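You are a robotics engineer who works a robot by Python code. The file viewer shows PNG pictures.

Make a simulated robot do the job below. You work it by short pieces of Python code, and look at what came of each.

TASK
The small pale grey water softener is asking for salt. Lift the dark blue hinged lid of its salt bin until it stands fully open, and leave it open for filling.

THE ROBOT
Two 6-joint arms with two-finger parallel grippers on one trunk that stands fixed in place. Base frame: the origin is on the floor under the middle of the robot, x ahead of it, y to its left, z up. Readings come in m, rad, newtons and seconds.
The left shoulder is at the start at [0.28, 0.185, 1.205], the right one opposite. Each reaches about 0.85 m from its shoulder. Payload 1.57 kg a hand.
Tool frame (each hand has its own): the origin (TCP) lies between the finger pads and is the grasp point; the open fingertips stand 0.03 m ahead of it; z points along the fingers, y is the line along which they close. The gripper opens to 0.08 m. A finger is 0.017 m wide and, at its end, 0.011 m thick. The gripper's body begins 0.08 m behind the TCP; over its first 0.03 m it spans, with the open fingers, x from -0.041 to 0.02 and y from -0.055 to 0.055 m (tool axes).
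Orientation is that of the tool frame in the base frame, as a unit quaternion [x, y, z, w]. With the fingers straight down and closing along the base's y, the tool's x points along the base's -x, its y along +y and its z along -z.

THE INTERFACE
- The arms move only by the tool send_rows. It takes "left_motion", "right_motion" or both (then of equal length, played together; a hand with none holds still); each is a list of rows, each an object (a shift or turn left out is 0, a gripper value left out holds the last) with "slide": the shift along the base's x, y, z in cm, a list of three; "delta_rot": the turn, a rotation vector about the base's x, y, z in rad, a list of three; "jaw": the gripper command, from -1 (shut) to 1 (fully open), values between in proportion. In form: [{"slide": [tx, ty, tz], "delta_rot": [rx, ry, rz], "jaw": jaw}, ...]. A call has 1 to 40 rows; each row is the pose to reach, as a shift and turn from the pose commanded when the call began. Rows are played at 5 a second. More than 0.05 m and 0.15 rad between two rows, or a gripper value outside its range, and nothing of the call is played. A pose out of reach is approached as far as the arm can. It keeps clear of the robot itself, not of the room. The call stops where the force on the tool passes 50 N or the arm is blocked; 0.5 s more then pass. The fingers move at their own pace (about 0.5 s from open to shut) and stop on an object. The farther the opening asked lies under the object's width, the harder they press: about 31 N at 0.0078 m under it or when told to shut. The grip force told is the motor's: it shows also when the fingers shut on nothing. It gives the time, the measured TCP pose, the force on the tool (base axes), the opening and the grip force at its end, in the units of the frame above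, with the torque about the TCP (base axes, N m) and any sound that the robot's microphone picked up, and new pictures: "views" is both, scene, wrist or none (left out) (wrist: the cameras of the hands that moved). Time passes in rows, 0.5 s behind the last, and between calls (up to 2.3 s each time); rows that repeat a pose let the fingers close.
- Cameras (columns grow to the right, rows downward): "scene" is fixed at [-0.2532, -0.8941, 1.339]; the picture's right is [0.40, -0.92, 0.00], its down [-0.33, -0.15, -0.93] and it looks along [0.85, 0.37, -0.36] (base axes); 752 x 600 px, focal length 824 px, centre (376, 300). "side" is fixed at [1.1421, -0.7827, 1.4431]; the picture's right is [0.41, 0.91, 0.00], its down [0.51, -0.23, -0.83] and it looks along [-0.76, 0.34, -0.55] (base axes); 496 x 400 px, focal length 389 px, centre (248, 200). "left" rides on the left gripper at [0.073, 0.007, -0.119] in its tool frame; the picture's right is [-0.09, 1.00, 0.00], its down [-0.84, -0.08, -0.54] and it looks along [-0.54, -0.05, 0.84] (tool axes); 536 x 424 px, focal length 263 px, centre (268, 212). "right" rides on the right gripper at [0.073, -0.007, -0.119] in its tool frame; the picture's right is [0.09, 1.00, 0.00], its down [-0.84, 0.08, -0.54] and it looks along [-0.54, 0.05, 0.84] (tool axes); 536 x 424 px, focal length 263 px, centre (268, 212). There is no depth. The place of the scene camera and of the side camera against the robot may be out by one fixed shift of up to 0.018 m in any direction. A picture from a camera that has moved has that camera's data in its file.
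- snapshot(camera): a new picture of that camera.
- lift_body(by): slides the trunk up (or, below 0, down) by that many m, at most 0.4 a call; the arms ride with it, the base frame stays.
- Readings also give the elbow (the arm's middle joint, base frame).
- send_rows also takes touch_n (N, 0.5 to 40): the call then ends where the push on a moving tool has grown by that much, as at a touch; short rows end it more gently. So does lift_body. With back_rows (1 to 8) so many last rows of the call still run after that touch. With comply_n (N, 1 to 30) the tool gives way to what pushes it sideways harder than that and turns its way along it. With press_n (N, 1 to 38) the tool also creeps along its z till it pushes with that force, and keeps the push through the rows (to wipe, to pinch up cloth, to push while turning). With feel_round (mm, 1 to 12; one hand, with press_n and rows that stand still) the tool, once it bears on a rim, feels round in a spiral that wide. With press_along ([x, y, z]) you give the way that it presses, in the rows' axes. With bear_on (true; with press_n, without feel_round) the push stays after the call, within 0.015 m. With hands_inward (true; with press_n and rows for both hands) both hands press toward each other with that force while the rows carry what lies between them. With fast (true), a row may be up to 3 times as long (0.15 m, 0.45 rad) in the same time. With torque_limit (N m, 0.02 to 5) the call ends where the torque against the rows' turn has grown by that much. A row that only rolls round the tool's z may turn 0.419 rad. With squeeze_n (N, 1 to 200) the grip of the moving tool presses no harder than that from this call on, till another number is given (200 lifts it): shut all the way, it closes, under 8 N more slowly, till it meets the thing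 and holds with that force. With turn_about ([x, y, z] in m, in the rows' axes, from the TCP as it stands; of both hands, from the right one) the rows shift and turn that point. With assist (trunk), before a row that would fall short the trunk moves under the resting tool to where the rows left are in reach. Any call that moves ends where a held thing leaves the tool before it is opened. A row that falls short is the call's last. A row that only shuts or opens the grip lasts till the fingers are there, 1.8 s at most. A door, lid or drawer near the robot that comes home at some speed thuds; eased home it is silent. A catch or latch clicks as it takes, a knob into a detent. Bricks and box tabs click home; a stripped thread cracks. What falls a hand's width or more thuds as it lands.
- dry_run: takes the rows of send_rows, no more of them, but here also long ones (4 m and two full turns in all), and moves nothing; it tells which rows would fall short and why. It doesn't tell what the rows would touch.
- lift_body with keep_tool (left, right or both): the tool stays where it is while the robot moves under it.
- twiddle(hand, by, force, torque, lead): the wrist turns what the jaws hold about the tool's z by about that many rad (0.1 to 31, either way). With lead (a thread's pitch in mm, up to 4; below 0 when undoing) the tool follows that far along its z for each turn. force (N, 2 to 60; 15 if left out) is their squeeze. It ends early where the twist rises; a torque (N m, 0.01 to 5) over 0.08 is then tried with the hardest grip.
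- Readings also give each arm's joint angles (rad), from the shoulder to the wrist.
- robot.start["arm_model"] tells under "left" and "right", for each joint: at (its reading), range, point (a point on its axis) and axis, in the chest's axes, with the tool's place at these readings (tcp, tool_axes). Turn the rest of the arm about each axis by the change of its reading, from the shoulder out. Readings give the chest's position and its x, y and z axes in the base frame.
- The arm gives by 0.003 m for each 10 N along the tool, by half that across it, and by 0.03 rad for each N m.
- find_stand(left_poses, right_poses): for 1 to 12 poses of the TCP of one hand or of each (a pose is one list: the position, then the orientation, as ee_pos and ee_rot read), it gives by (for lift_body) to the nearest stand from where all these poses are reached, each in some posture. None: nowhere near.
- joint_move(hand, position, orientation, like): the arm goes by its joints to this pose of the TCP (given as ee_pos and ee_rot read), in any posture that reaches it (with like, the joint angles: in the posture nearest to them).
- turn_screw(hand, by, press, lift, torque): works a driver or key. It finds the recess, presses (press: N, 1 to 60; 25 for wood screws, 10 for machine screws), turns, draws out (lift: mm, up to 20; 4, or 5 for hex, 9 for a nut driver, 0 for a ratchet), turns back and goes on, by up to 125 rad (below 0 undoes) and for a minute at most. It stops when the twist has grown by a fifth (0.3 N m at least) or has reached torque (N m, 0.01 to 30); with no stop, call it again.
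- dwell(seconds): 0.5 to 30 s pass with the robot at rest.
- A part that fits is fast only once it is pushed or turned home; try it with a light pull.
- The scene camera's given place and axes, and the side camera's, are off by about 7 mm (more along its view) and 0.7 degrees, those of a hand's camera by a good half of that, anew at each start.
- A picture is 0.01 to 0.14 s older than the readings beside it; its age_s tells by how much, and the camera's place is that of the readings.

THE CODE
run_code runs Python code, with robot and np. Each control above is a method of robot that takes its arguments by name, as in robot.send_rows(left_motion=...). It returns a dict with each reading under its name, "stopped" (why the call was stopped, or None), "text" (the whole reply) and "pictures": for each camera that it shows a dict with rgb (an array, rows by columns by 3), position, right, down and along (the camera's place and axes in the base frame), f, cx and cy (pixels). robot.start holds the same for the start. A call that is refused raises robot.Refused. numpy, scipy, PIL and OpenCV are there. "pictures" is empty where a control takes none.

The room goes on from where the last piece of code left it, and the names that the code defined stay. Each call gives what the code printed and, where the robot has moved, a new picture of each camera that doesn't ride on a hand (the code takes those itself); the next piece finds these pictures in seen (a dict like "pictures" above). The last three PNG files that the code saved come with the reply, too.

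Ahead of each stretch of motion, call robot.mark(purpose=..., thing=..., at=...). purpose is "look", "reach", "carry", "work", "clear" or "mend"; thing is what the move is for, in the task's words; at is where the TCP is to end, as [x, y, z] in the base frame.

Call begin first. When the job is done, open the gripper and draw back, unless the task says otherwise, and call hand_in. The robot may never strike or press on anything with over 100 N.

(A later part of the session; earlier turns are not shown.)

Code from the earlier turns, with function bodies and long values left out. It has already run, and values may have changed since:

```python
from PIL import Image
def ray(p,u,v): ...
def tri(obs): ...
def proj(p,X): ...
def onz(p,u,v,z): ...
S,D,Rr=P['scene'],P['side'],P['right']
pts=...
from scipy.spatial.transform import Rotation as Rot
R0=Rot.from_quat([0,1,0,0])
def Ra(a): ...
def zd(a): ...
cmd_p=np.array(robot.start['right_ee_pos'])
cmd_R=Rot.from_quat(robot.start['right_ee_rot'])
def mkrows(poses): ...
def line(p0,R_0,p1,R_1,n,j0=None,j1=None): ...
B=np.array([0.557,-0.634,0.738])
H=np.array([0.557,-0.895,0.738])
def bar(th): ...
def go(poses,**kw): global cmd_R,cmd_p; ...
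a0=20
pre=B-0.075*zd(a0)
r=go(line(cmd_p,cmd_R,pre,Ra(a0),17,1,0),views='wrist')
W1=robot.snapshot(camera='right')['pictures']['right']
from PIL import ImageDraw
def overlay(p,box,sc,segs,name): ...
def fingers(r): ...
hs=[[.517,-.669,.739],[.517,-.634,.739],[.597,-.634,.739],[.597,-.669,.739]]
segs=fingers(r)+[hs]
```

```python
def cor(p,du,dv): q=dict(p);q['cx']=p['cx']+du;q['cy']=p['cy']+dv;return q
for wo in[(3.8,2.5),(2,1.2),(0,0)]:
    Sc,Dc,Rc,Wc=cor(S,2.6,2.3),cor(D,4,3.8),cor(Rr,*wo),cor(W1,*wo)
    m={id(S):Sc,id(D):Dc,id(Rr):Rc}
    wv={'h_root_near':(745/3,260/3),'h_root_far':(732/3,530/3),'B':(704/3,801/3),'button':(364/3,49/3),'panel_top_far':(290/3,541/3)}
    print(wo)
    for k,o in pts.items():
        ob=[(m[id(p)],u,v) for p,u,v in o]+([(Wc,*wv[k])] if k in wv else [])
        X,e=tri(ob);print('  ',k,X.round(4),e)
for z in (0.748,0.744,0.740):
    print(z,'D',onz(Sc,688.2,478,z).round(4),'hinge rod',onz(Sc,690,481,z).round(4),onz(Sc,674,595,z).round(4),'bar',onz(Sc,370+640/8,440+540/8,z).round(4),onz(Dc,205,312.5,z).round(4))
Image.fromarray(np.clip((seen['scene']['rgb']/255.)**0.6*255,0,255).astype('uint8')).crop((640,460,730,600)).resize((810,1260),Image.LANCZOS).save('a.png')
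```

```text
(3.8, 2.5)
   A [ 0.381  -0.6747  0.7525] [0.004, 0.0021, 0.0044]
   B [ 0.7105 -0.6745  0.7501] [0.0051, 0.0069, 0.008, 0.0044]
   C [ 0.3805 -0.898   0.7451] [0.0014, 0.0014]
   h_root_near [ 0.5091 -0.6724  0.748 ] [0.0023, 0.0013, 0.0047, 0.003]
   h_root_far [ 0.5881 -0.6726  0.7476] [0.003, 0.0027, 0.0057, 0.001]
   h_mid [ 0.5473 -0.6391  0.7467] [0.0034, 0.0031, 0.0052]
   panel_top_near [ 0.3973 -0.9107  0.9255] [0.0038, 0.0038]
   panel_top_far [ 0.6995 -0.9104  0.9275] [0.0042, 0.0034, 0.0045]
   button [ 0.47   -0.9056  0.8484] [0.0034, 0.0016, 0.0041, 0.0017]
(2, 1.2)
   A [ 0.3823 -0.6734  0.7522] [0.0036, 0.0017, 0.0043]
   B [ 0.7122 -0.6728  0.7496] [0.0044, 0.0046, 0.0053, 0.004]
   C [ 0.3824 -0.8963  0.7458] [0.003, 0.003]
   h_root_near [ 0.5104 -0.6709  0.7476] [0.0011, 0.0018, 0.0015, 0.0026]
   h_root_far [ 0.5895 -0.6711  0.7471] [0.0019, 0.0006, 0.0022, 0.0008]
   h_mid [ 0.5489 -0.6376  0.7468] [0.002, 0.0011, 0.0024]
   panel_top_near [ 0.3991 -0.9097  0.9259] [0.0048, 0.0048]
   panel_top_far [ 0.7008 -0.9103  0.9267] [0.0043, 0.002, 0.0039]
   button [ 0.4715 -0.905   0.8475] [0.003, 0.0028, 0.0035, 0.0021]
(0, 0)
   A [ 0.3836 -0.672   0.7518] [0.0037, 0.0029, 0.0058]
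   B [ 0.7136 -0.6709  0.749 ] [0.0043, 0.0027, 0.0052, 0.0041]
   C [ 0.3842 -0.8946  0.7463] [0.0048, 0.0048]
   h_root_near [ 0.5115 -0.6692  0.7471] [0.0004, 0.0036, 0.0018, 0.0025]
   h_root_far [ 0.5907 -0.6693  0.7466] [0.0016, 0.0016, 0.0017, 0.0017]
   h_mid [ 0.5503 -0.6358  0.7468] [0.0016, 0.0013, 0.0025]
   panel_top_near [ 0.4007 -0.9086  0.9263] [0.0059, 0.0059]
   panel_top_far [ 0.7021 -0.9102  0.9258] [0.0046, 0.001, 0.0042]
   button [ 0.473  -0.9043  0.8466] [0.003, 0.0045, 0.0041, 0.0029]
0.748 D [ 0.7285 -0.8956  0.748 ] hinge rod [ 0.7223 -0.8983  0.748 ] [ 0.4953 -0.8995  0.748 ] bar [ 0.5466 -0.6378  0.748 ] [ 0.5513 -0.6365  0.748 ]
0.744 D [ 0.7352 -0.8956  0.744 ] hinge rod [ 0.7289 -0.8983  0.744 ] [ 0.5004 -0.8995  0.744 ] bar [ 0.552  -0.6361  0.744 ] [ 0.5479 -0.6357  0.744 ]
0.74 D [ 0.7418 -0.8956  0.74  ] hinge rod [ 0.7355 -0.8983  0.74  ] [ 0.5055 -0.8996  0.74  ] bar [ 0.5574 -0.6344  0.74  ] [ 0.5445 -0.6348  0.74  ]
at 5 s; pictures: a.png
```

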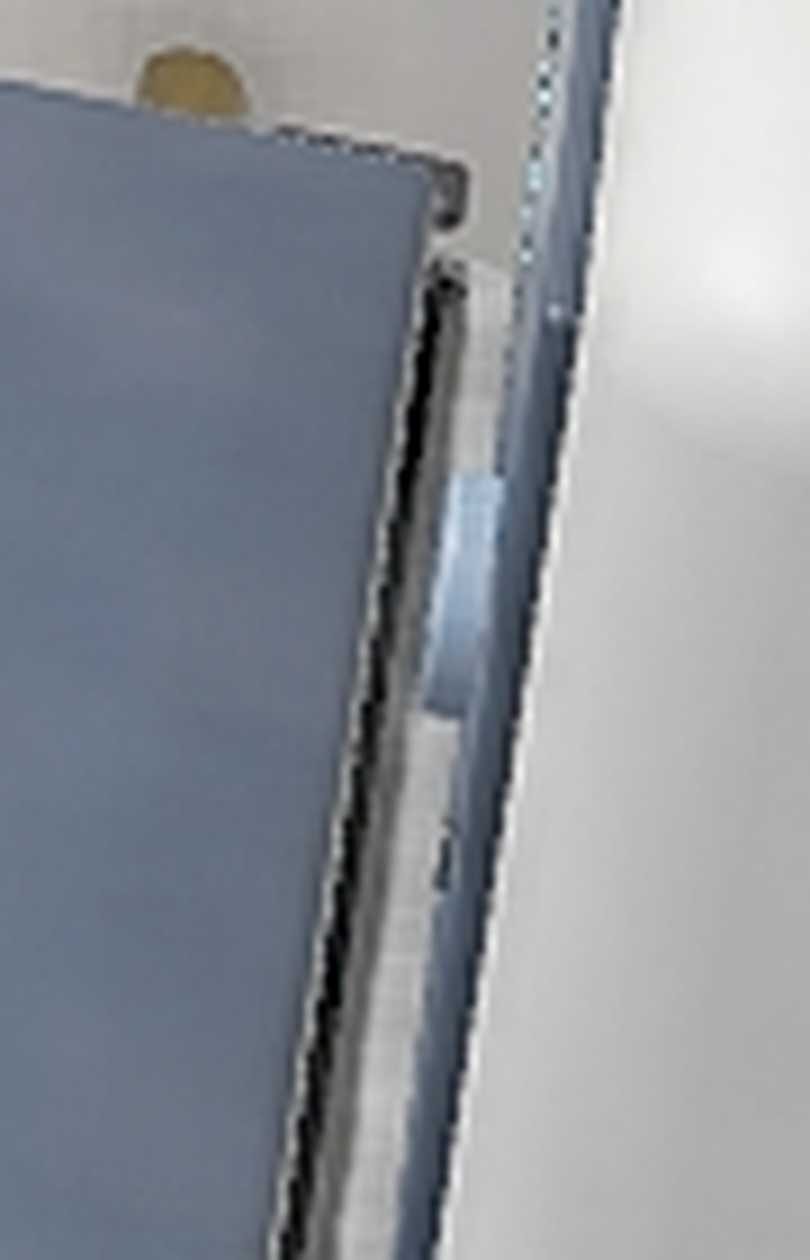

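```python
B=np.array([0.550,-0.637,0.7465]);off=0.013
g=B-off*zd(a0)
robot.mark(purpose='reach',thing='handle of the salt bin lid',at=[float(x) for x in g])
poses=line(cmd_p,cmd_R,g,Ra(a0),6,0,-0.2)+[(g,Ra(a0),-0.2),(g,Ra(a0),-1)]
r=go(poses,squeeze_n=18)
W2=robot.snapshot(camera='right')['pictures']['right']
Image.fromarray(W2['rgb']).resize((1608,1272),Image.LANCZOS).save('w2.png')
s2=robot.snapshot(camera='scene')['pictures']['scene']
overlay(s2,(370,440,530,560),8,[],'a.png')
```

```text
time_s: 7.6
left_ee_pos: [0.6003, -0.1036, 1.2349]
left_ee_rot: [0.0, 1.0, 0.0, 0.001]
left_wrist_force: [-0.7, -0.7, 0.5]
left_mean force: [0.15, -0.02, 0.02]
left_torque: [0.0, -0.02, 0.01]
left_gripper_width: 0.0801
left_gripper_force: 0.0
left_joint angles: [-0.733, 0.332, 0.0, 1.513, 0.0, 1.297, 0.735]
left_elbow: [0.3844, 0.0914, 1.5007]
right_ee_pos: [0.5501, -0.6238, 0.7532]
right_ee_rot: [-0.001, 0.819, -0.574, 0.0]
right_wrist_force: [0.9, -1.9, 2.5]
right_mean force: [-0.07, -0.16, 1.43]
right_torque: [0.1, 0.02, -0.01]
right_gripper_width: 0.0109
right_gripper_force: 15.9
right_joint angles: [0.7, 1.719, 0.0, 1.431, -2.274, 1.23, 1.576]
right_elbow: [0.5245, -0.3913, 1.1203]
right joints allow a turn about the tool's z of: [1.396, -4.538]
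trunk travel left (down, up): [-0.8, 0.19]
chest position: [0.2796, 0.0008, 1.2046]
chest axes: [[1.0, -0.0001, 0.0], [0.0001, 1.0, 0.0001], [0.0, -0.0001, 1.0]]
at 8 s; pictures: scene, side, w2.png, a.png
```

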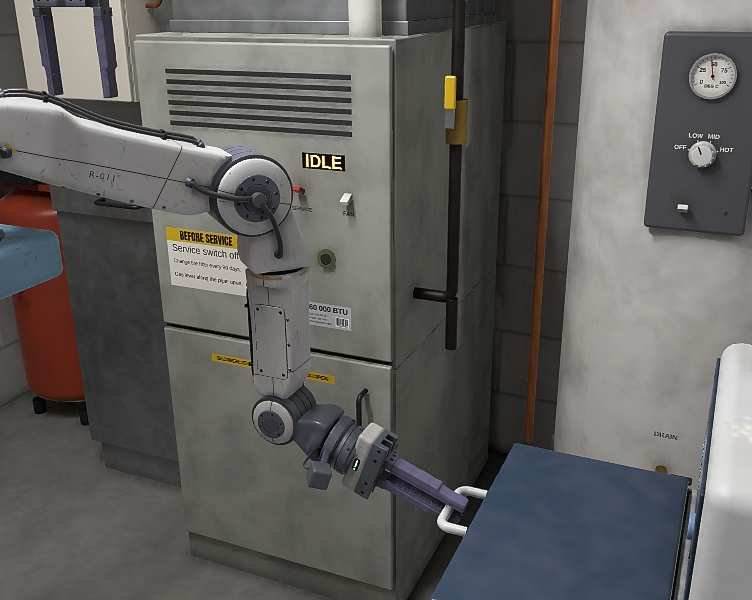

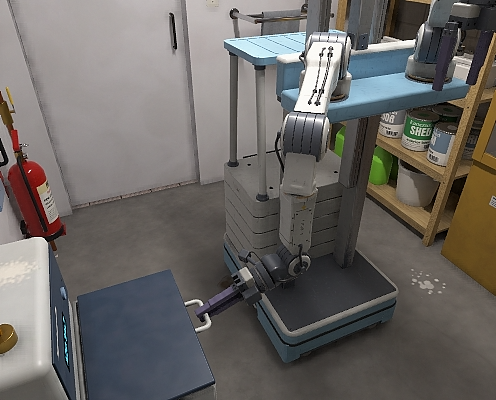

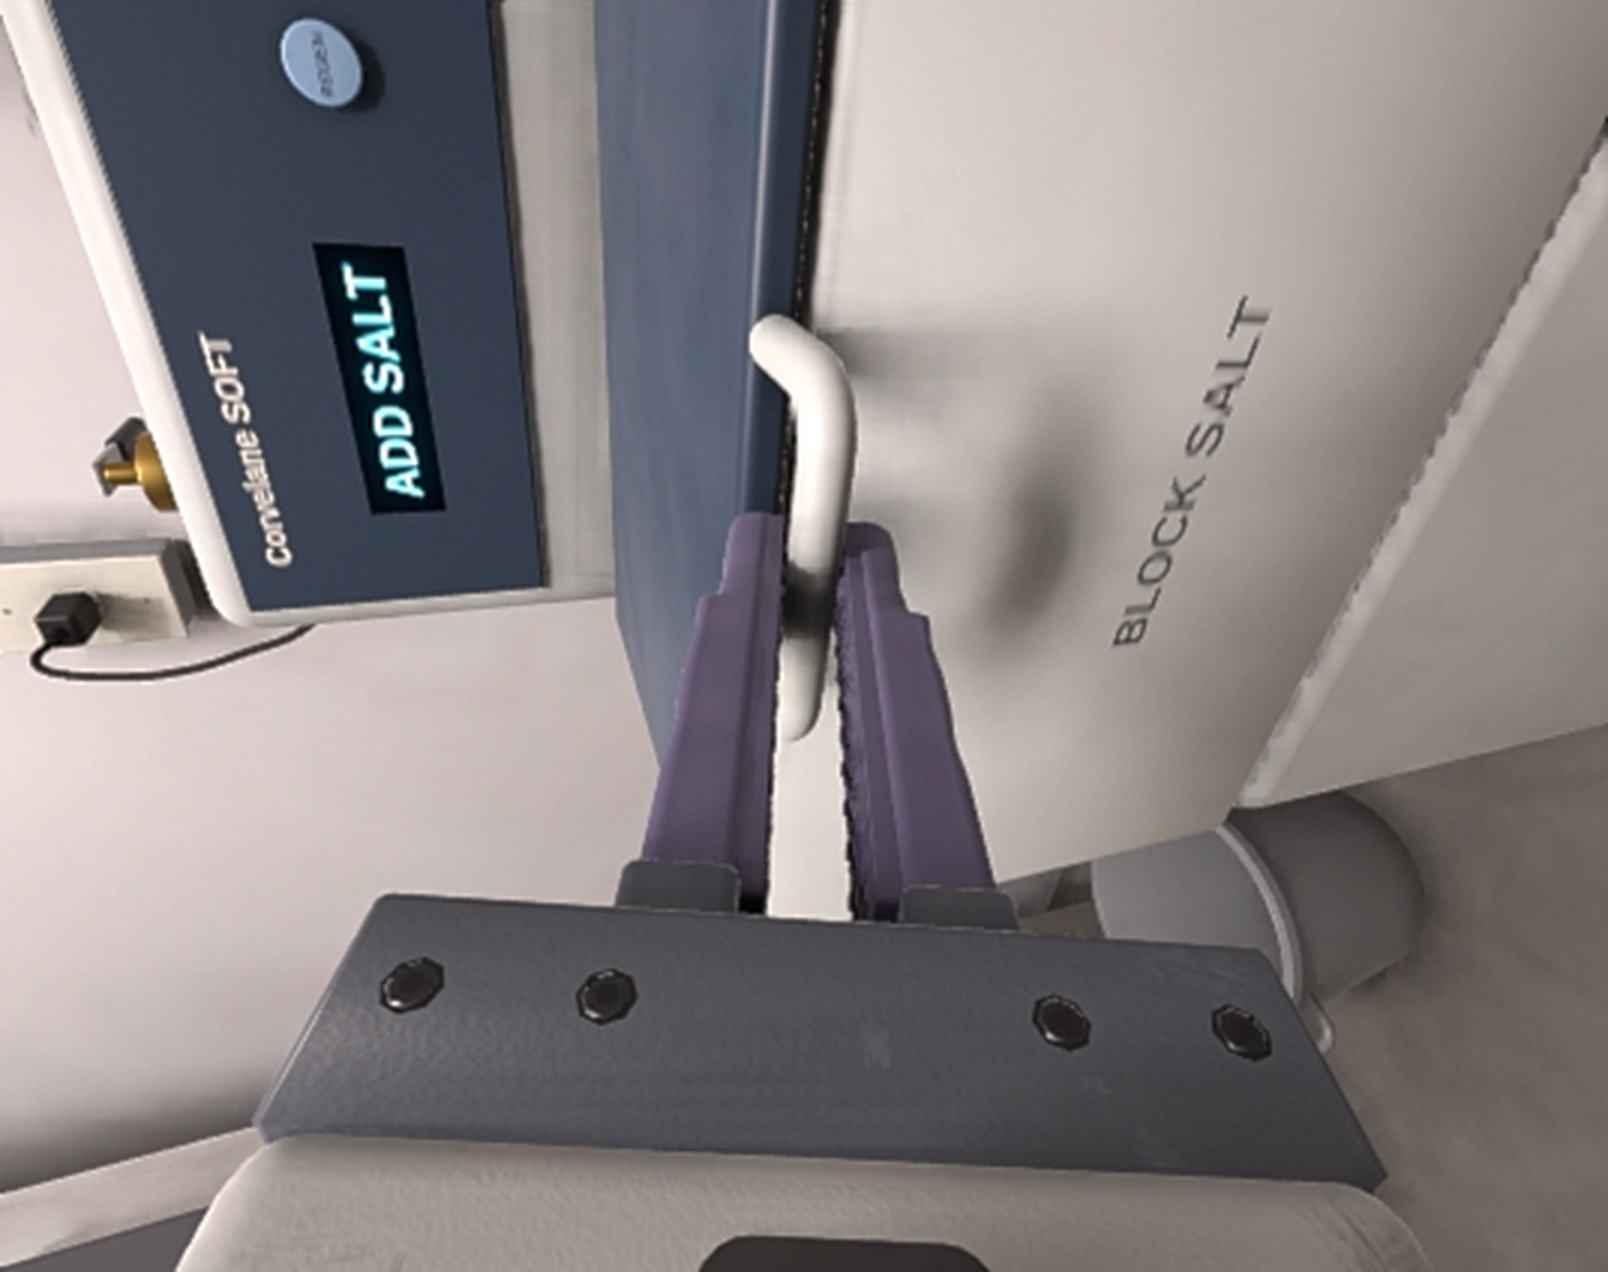

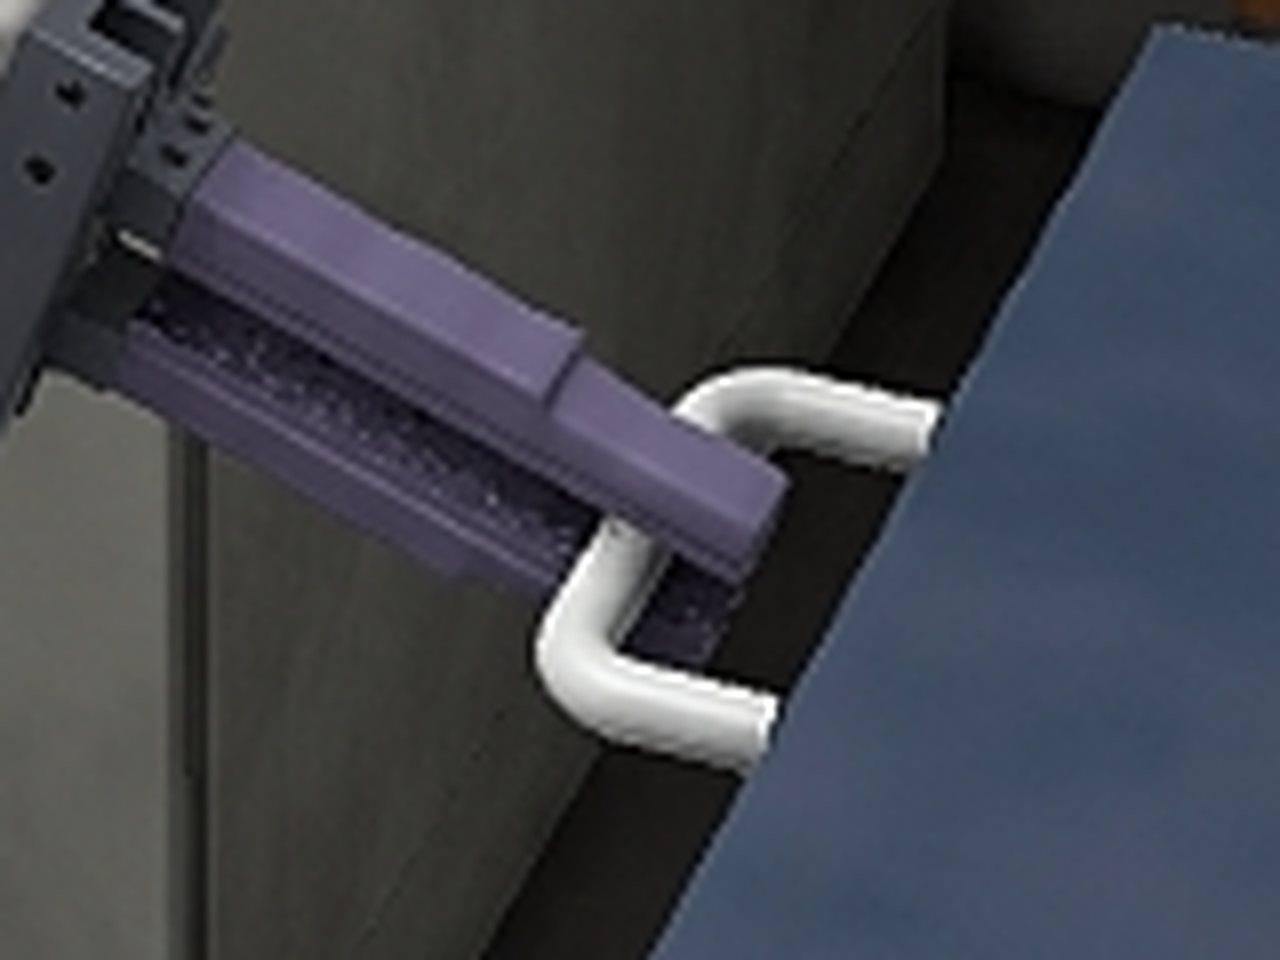

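```python
B=np.array([0.550,-0.637,0.7478]);H=np.array([0.550,-0.896,0.746]);a1=37
def alpha(th): return a0+(a1-a0)*min(th/80,1)
def arc(t0,t1,n,ease=True):
    out=[]
    for i in range(1,n+1):
        t=i/n;s=3*t*t-2*t**3 if ease else t;th=t0+(t1-t0)*s
        out.append((bar(th)-off*zd(alpha(th)),Ra(alpha(th)),None))
    return out
def rep(r,th):
    F=np.array(r['right_wrist_force']);c,s=np.cos(np.radians(th)),np.sin(np.radians(th))
    print('radial',F@[0,c,s],'tang',F@[0,-s,c],'err',np.array(r['right_ee_pos'])-cmd_p)
robot.mark(purpose='work',thing='dark blue hinged lid of the salt bin',at=[float(x) for x in bar(88)-off*zd(a1)])
r=go(arc(0,45,12));rep(r,45)
W3=robot.snapshot(camera='right')['pictures']['right']
Image.fromarray(W3['rgb']).resize((1072,848),Image.LANCZOS).save('w3.png')
s3=robot.snapshot(camera='scene')['pictures']['scene']
u,v=proj(s3,bar(45)).astype(int)
overlay(s3,(u-80,v-60,u+80,v+60),8,[],'a.png')
```

```text
time_s: 10.5
left_ee_pos: [0.5989, -0.103, 1.2336]
left_ee_rot: [0.0, 1.0, -0.001, 0.001]
left_wrist_force: [0.2, -0.8, -0.8]
left_torque: [0.0, -0.04, 0.01]
left_gripper_width: 0.0801
left_gripper_force: 0.0
left_joint angles: [-0.733, 0.33, 0.0, 1.513, 0.0, 1.295, 0.733]
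left_elbow: [0.3844, 0.0914, 1.5007]
right_ee_pos: [0.5507, -0.6975, 0.9393]
right_ee_rot: [0.001, 0.865, -0.502, 0.001]
right_wrist_force: [-1.6, 10.6, 5.3]
right_torque: [0.04, -0.05, -0.19]
right_gripper_width: 0.0109
right_gripper_force: 16.8
right_joint angles: [0.866, 1.094, 0.0, 1.789, -2.307, 0.864, 1.353]
right_elbow: [0.4813, -0.4184, 1.3228]
right joints allow a turn about the tool's z of: [1.571, -4.363]
trunk travel left (down, up): [-0.8, 0.19]
chest position: [0.2791, 0.0001, 1.2043]
chest axes: [[1.0, 0.0, 0.0001], [0.0, 1.0, -0.0005], [-0.0001, 0.0005, 1.0]]
radial 11.242997820866105 tang -3.747665940288701 err [0.0007     0.0053245  0.00247271]
at 11 s; pictures: scene, side, w3.png, a.png
```

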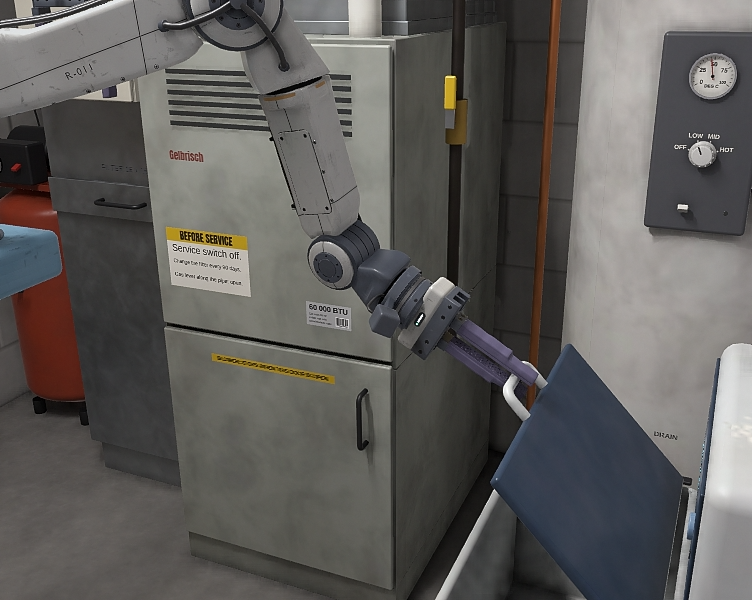

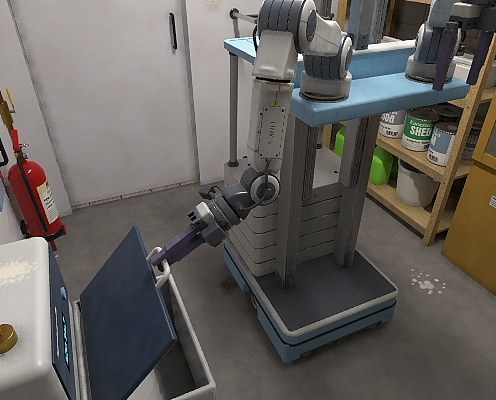

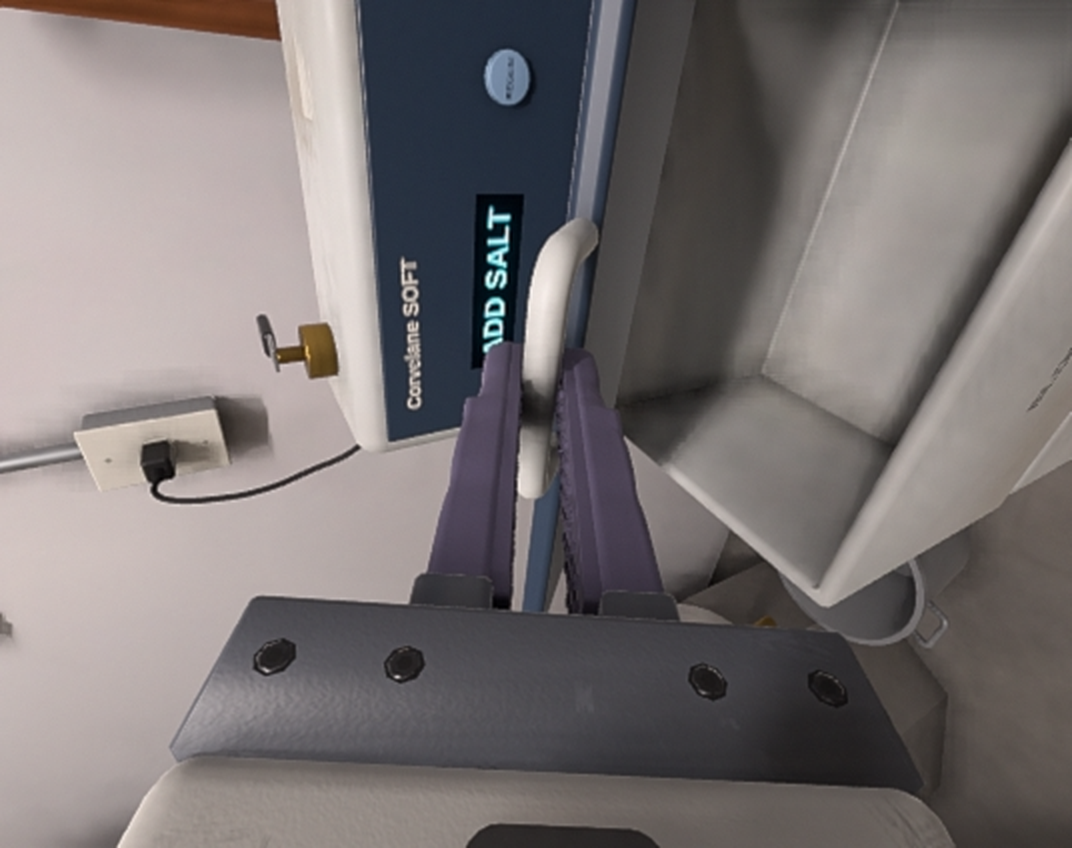

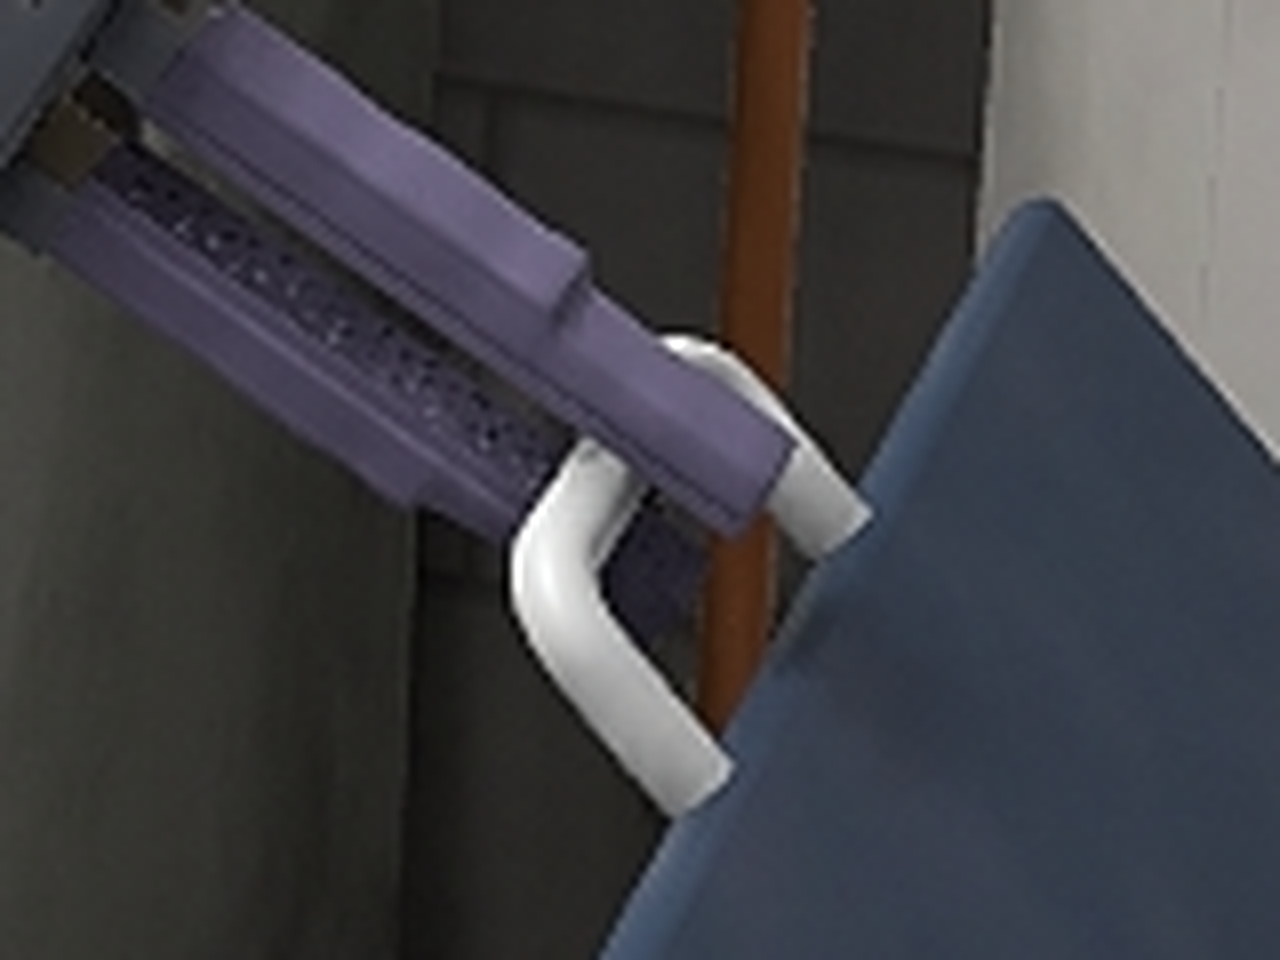

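```python
d3=robot.snapshot(camera='side')['pictures']['side']
def gam(p): q=dict(p);q['rgb']=np.clip((p['rgb']/255.)**0.6*255,0,255).astype('uint8');return q
def lidsegs(Hh,th):
    Rm=Rot.from_rotvec([np.radians(th),0,0]);T=lambda X:Hh+Rm.apply(np.array(X)-Hh)
    top=[[.383,-.672,.751],[.718,-.672,.751],[.718,-.896,.751],[.383,-.896,.751],[.383,-.672,.751]]
    hd=[[.51,-.671,.7475],[.51,-.637,.7475],[.59,-.637,.7475],[.59,-.671,.7475]]
    return [[T(x) for x in s] for s in(top,hd)]
Ht=np.array([.55,-.893,.756])
overlay(gam(cor(s2,2.6,2.3)),(650,450,720,600),8,lidsegs(Ht,0),'a.png')
overlay(gam(cor(s3,2.6,2.3)),(650,450,720,600),8,lidsegs(Ht,45),'b.png')
im=Image.new('RGB',(1120,1200));im.paste(Image.open('a.png'),(0,0));im.paste(Image.open('b.png'),(560,0));im.save('ab.png')
overlay(gam(cor(s3,2.6,2.3)),(470,320,752,600),4,lidsegs(Ht,45),'c.png')
overlay(gam(cor(d3,4,3.8)),(40,210,240,400),6,lidsegs(Ht,45),'d.png')
```

```text
at 11 s; pictures: ab.png, c.png, d.png
```

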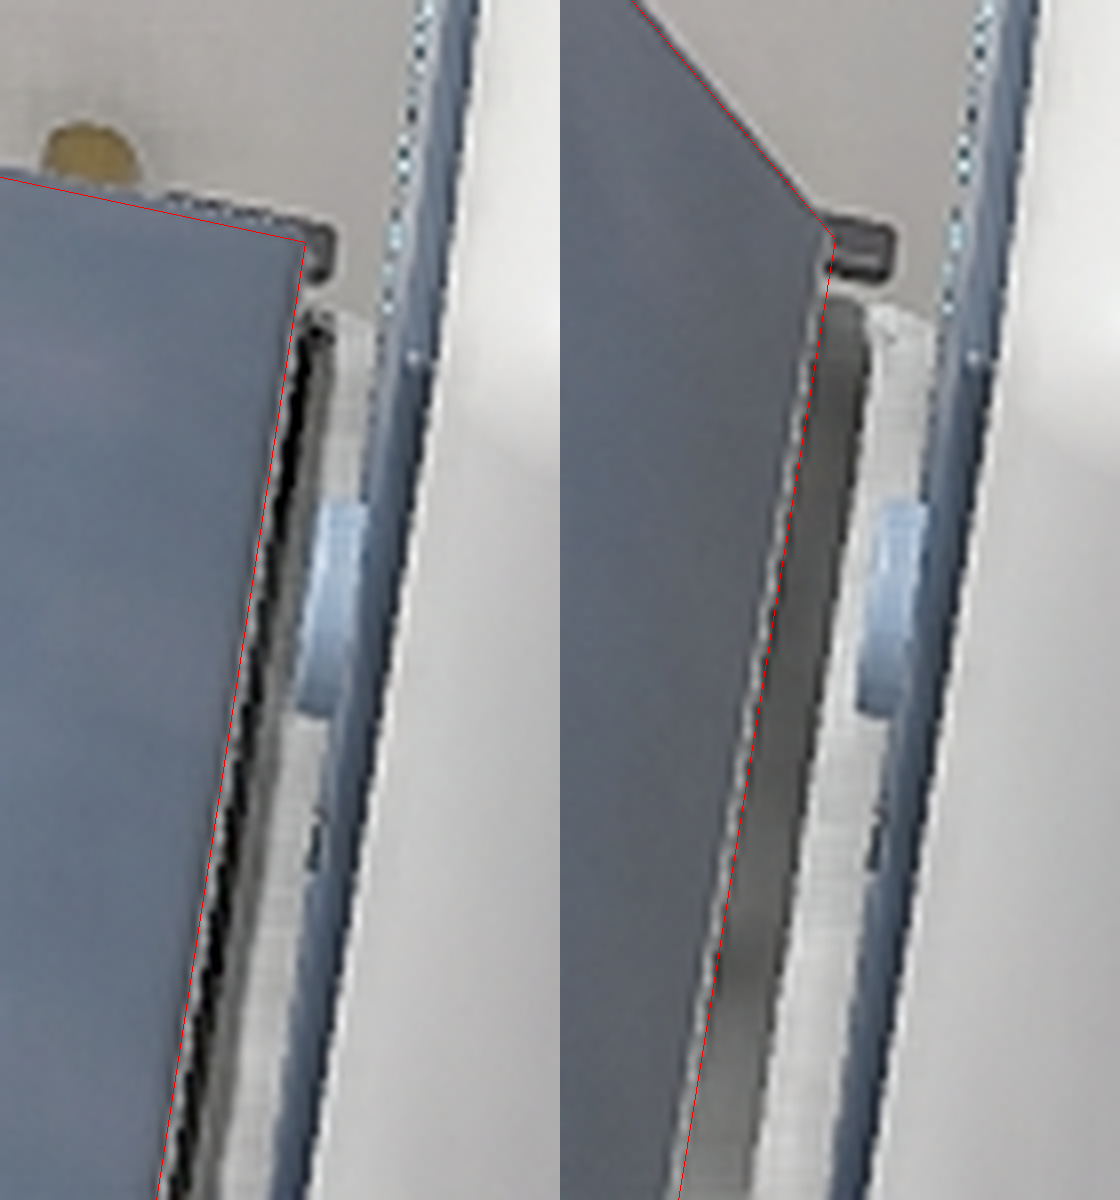

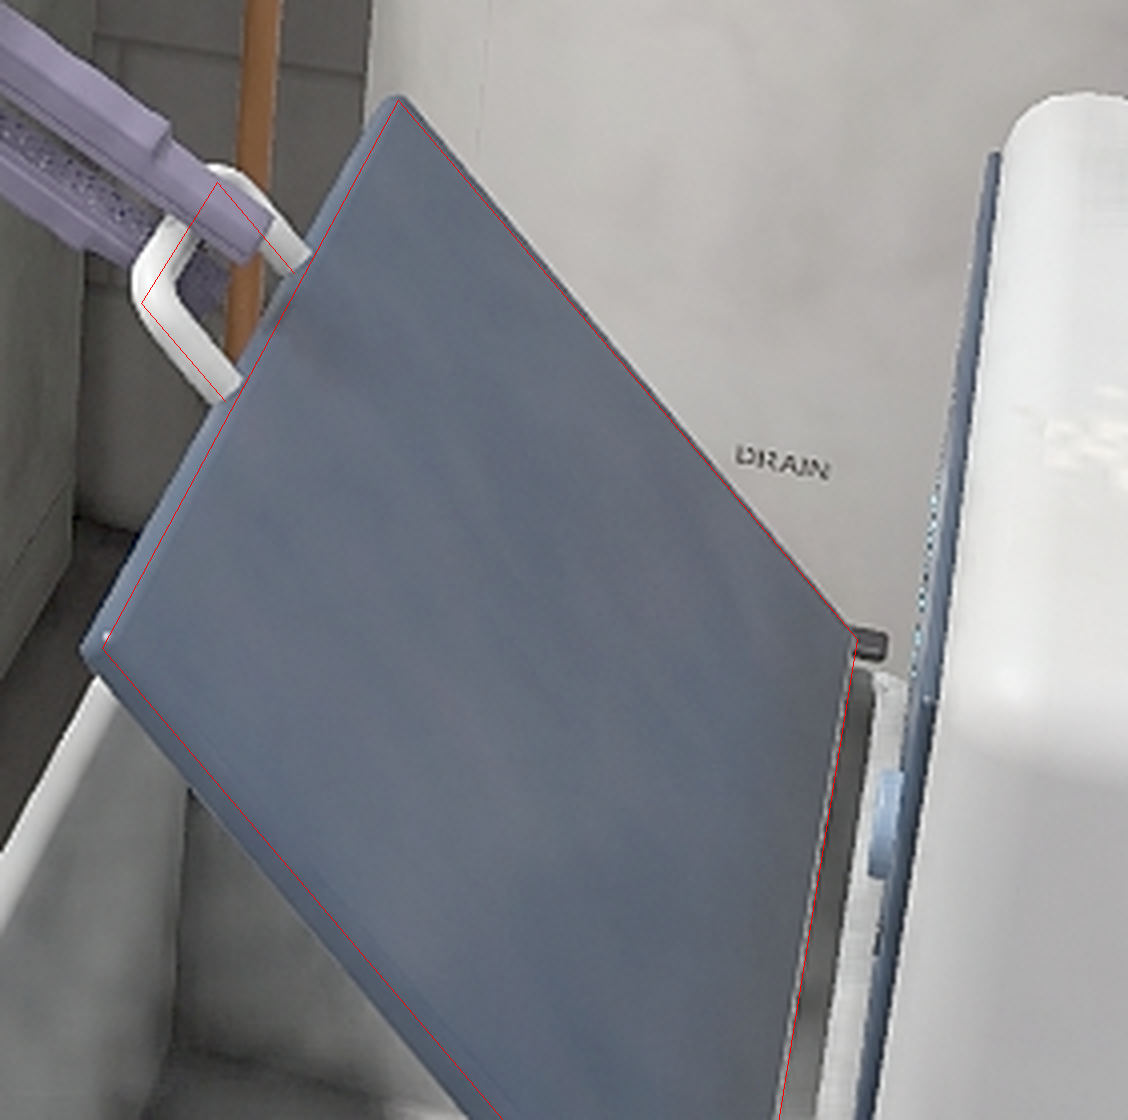

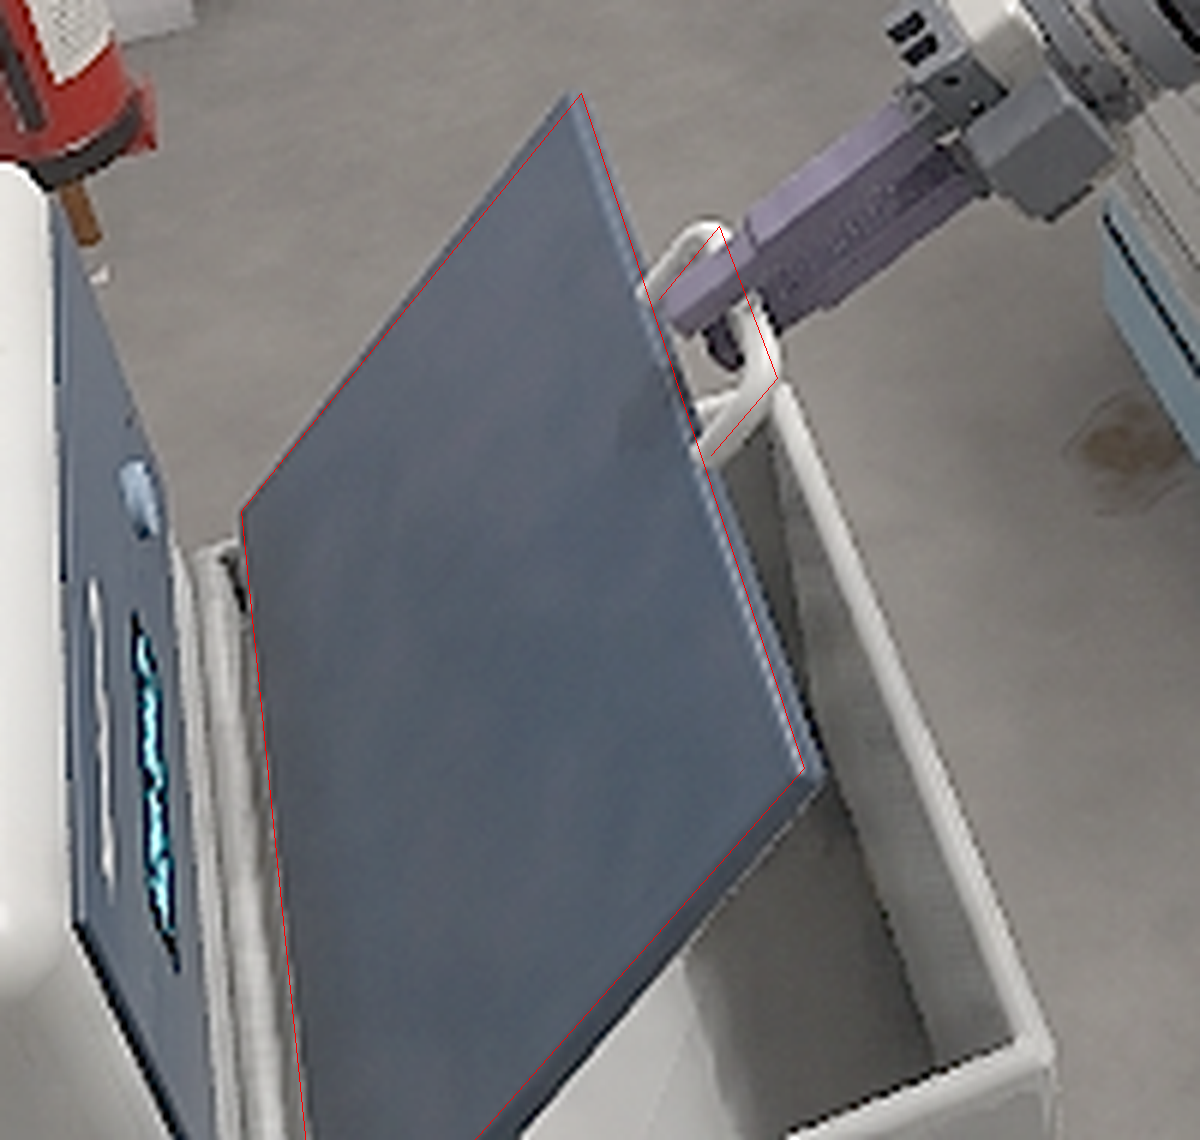

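```python
H=np.array([0.550,-0.889,0.757])
r=go(arc(46.4,80,10));rep(r,80)
W4=robot.snapshot(camera='right')['pictures']['right']
Image.fromarray(W4['rgb']).resize((1072,848),Image.LANCZOS).save('w3.png')
s4=robot.snapshot(camera='scene')['pictures']['scene']
overlay(gam(cor(s4,2.6,2.3)),(520,260,752,600),4,lidsegs(H,80),'c.png')
```

```text
time_s: 13.0
left_ee_pos: [0.601, -0.1018, 1.2337]
left_ee_rot: [0.0, 1.0, 0.0, 0.001]
left_wrist_force: [-0.3, 0.2, -0.4]
left_torque: [-0.02, 0.02, 0.0]
left_gripper_width: 0.0801
left_gripper_force: 0.2
left_joint angles: [-0.733, 0.33, 0.0, 1.513, 0.0, 1.297, 0.733]
left_elbow: [0.3844, 0.0914, 1.5007]
right_ee_pos: [0.5494, -0.8249, 1.0116]
right_ee_rot: [0.001, 0.895, -0.446, 0.001]
right_wrist_force: [2.0, 2.7, -1.5]
right_torque: [0.17, -0.13, -0.28]
right_gripper_width: 0.0109
right_gripper_force: 17.4
right_joint angles: [1.04, 1.068, 0.0, 1.3, -1.752, 0.422, 0.543]
right_elbow: [0.4348, -0.45, 1.3316]
right joints allow a turn about the tool's z of: [2.443, -3.491]
trunk travel left (down, up): [-0.8, 0.19]
chest position: [0.2801, 0.0001, 1.2047]
chest axes: [[1.0, 0.0001, -0.0002], [-0.0001, 1.0, 0.0001], [0.0002, -0.0001, 1.0]]
radial -1.0083615498176 tang -2.9194531996333573 err [-0.0006      0.00089817  0.00020241]
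at 13 s; pictures: scene, side, w3.png, c.png
```

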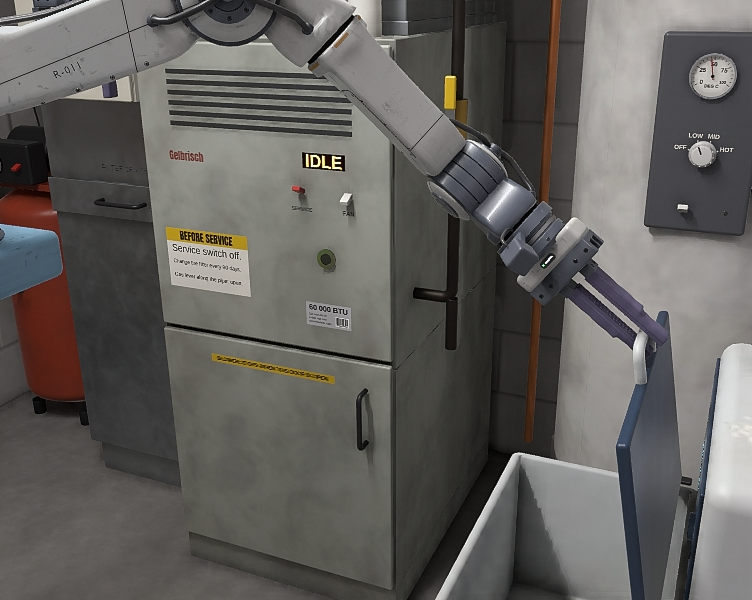

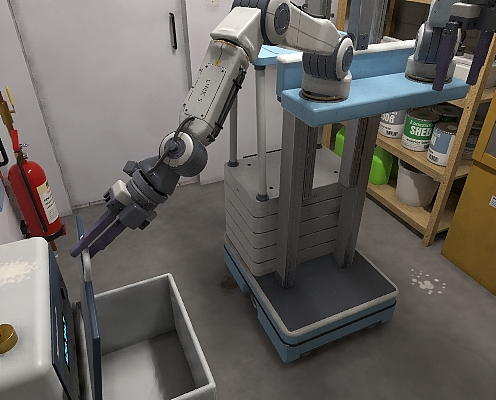

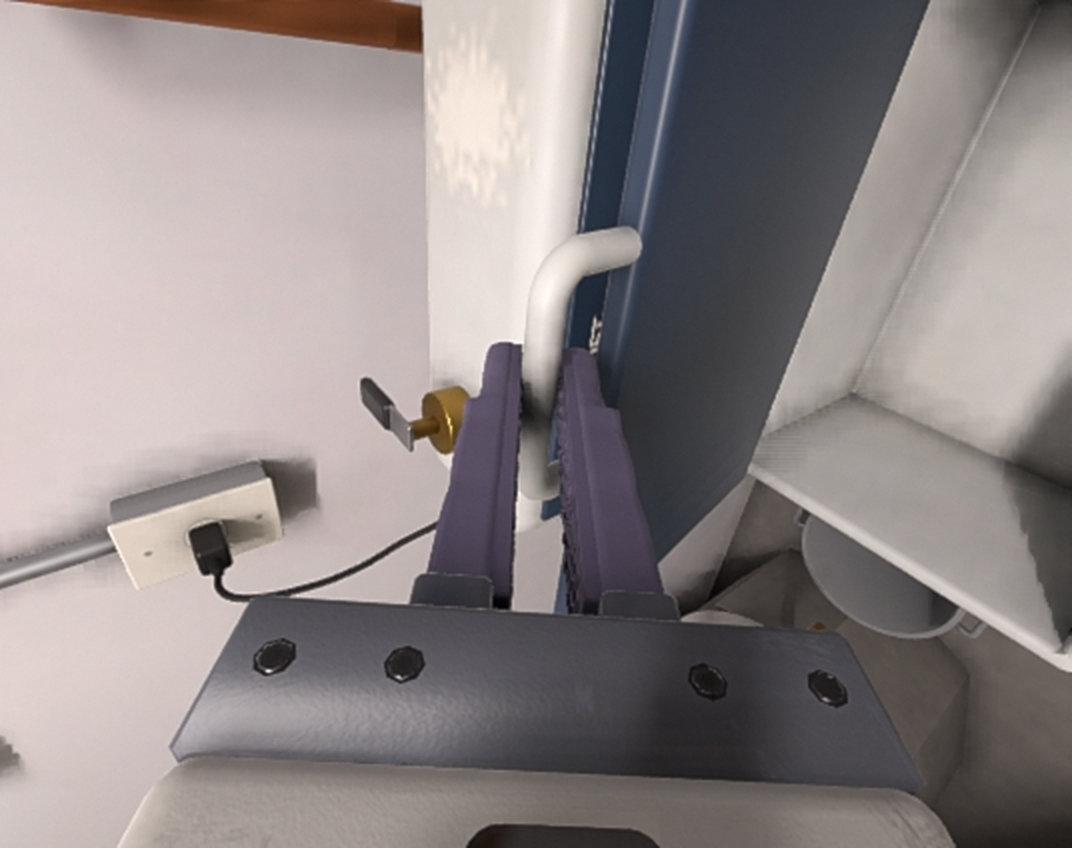

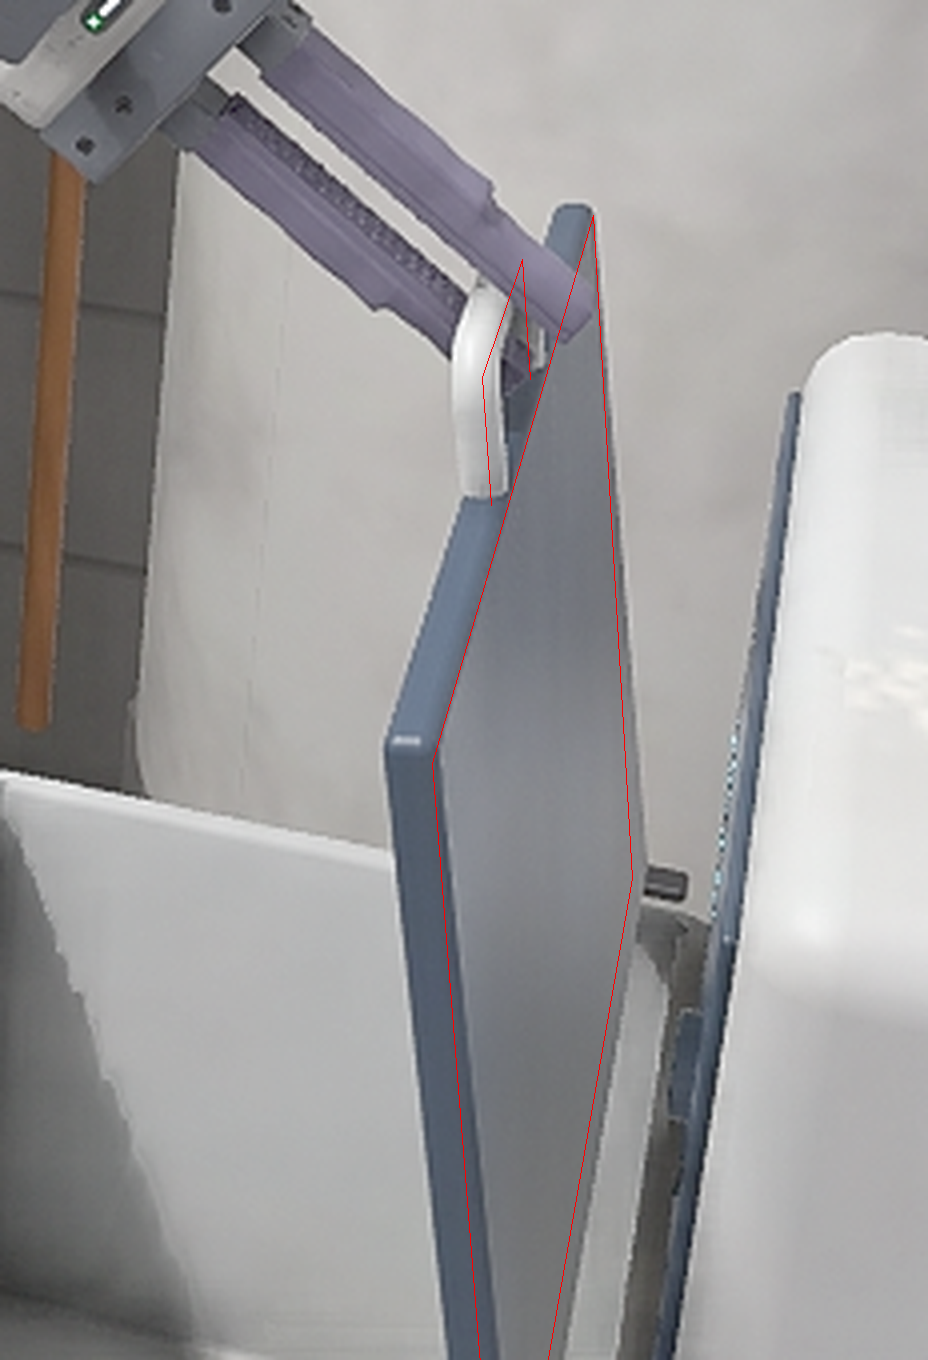

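```python
poses=arc(80,96,16,ease=False)
print(robot.dry_run(right_motion=mkrows(poses))['text'])
r=go(poses,touch_n=4)
def ang(r):
    b=np.array(r['right_ee_pos'])+off*Rot.from_quat(r['right_ee_rot']).as_matrix()[:,2]-H
    return np.degrees(np.arctan2(b[2],b[1])-np.arctan2((B-H)[2],(B-H)[1])),np.hypot(b[1],b[2])
th=ang(r)[0];print(ang(r));rep(r,th)
W5=robot.snapshot(camera='right')['pictures']['right']
Image.fromarray(W5['rgb']).resize((1072,848),Image.LANCZOS).save('w3.png')
s5=robot.snapshot(camera='scene')['pictures']['scene']
overlay(gam(cor(s5,2.6,2.3)),(520,260,752,600),4,[],'c.png')
```

```text
every row is in reach
time_s: 15.7
left_ee_pos: [0.6009, -0.102, 1.2337]
left_ee_rot: [0.0, 1.0, 0.0, 0.001]
left_wrist_force: [0.8, -0.1, -0.7]
left_torque: [-0.01, -0.01, -0.04]
left_gripper_width: 0.0801
left_gripper_force: 0.1
left_joint angles: [-0.733, 0.332, 0.0, 1.513, 0.0, 1.297, 0.733]
left_elbow: [0.3844, 0.0914, 1.5007]
right_ee_pos: [0.5494, -0.8624, 1.017]
right_ee_rot: [0.004, 0.896, -0.443, 0.002]
right_wrist_force: [0.7, 2.5, 0.8]
right_torque: [0.03, -0.09, -0.03]
right_gripper_width: 0.0109
right_gripper_force: 16.9
right_joint angles: [1.073, 1.155, 0.0, 1.077, -1.438, 0.391, 0.183]
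right_elbow: [0.4342, -0.4608, 1.3048]
right joints allow a turn about the tool's z of: [2.793, -3.142]
trunk travel left (down, up): [-0.8, 0.19]
chest position: [0.28, 0.0001, 1.2047]
chest axes: [[1.0, -0.0002, -0.0001], [0.0002, 1.0, 0.0], [0.0001, 0.0, 1.0]]
stopped in row 11 (right hand): the force on the tool changed by as much as was asked; the commanded pose now lies on the row's line, as far along as the tool got
(np.float64(88.39825282531231), np.float64(0.25263171986354094))
radial 0.8695677124385044 tang -2.4766614612184013 err [0. 0. 0.]
at 16 s; pictures: scene, side, w3.png, c.png
```

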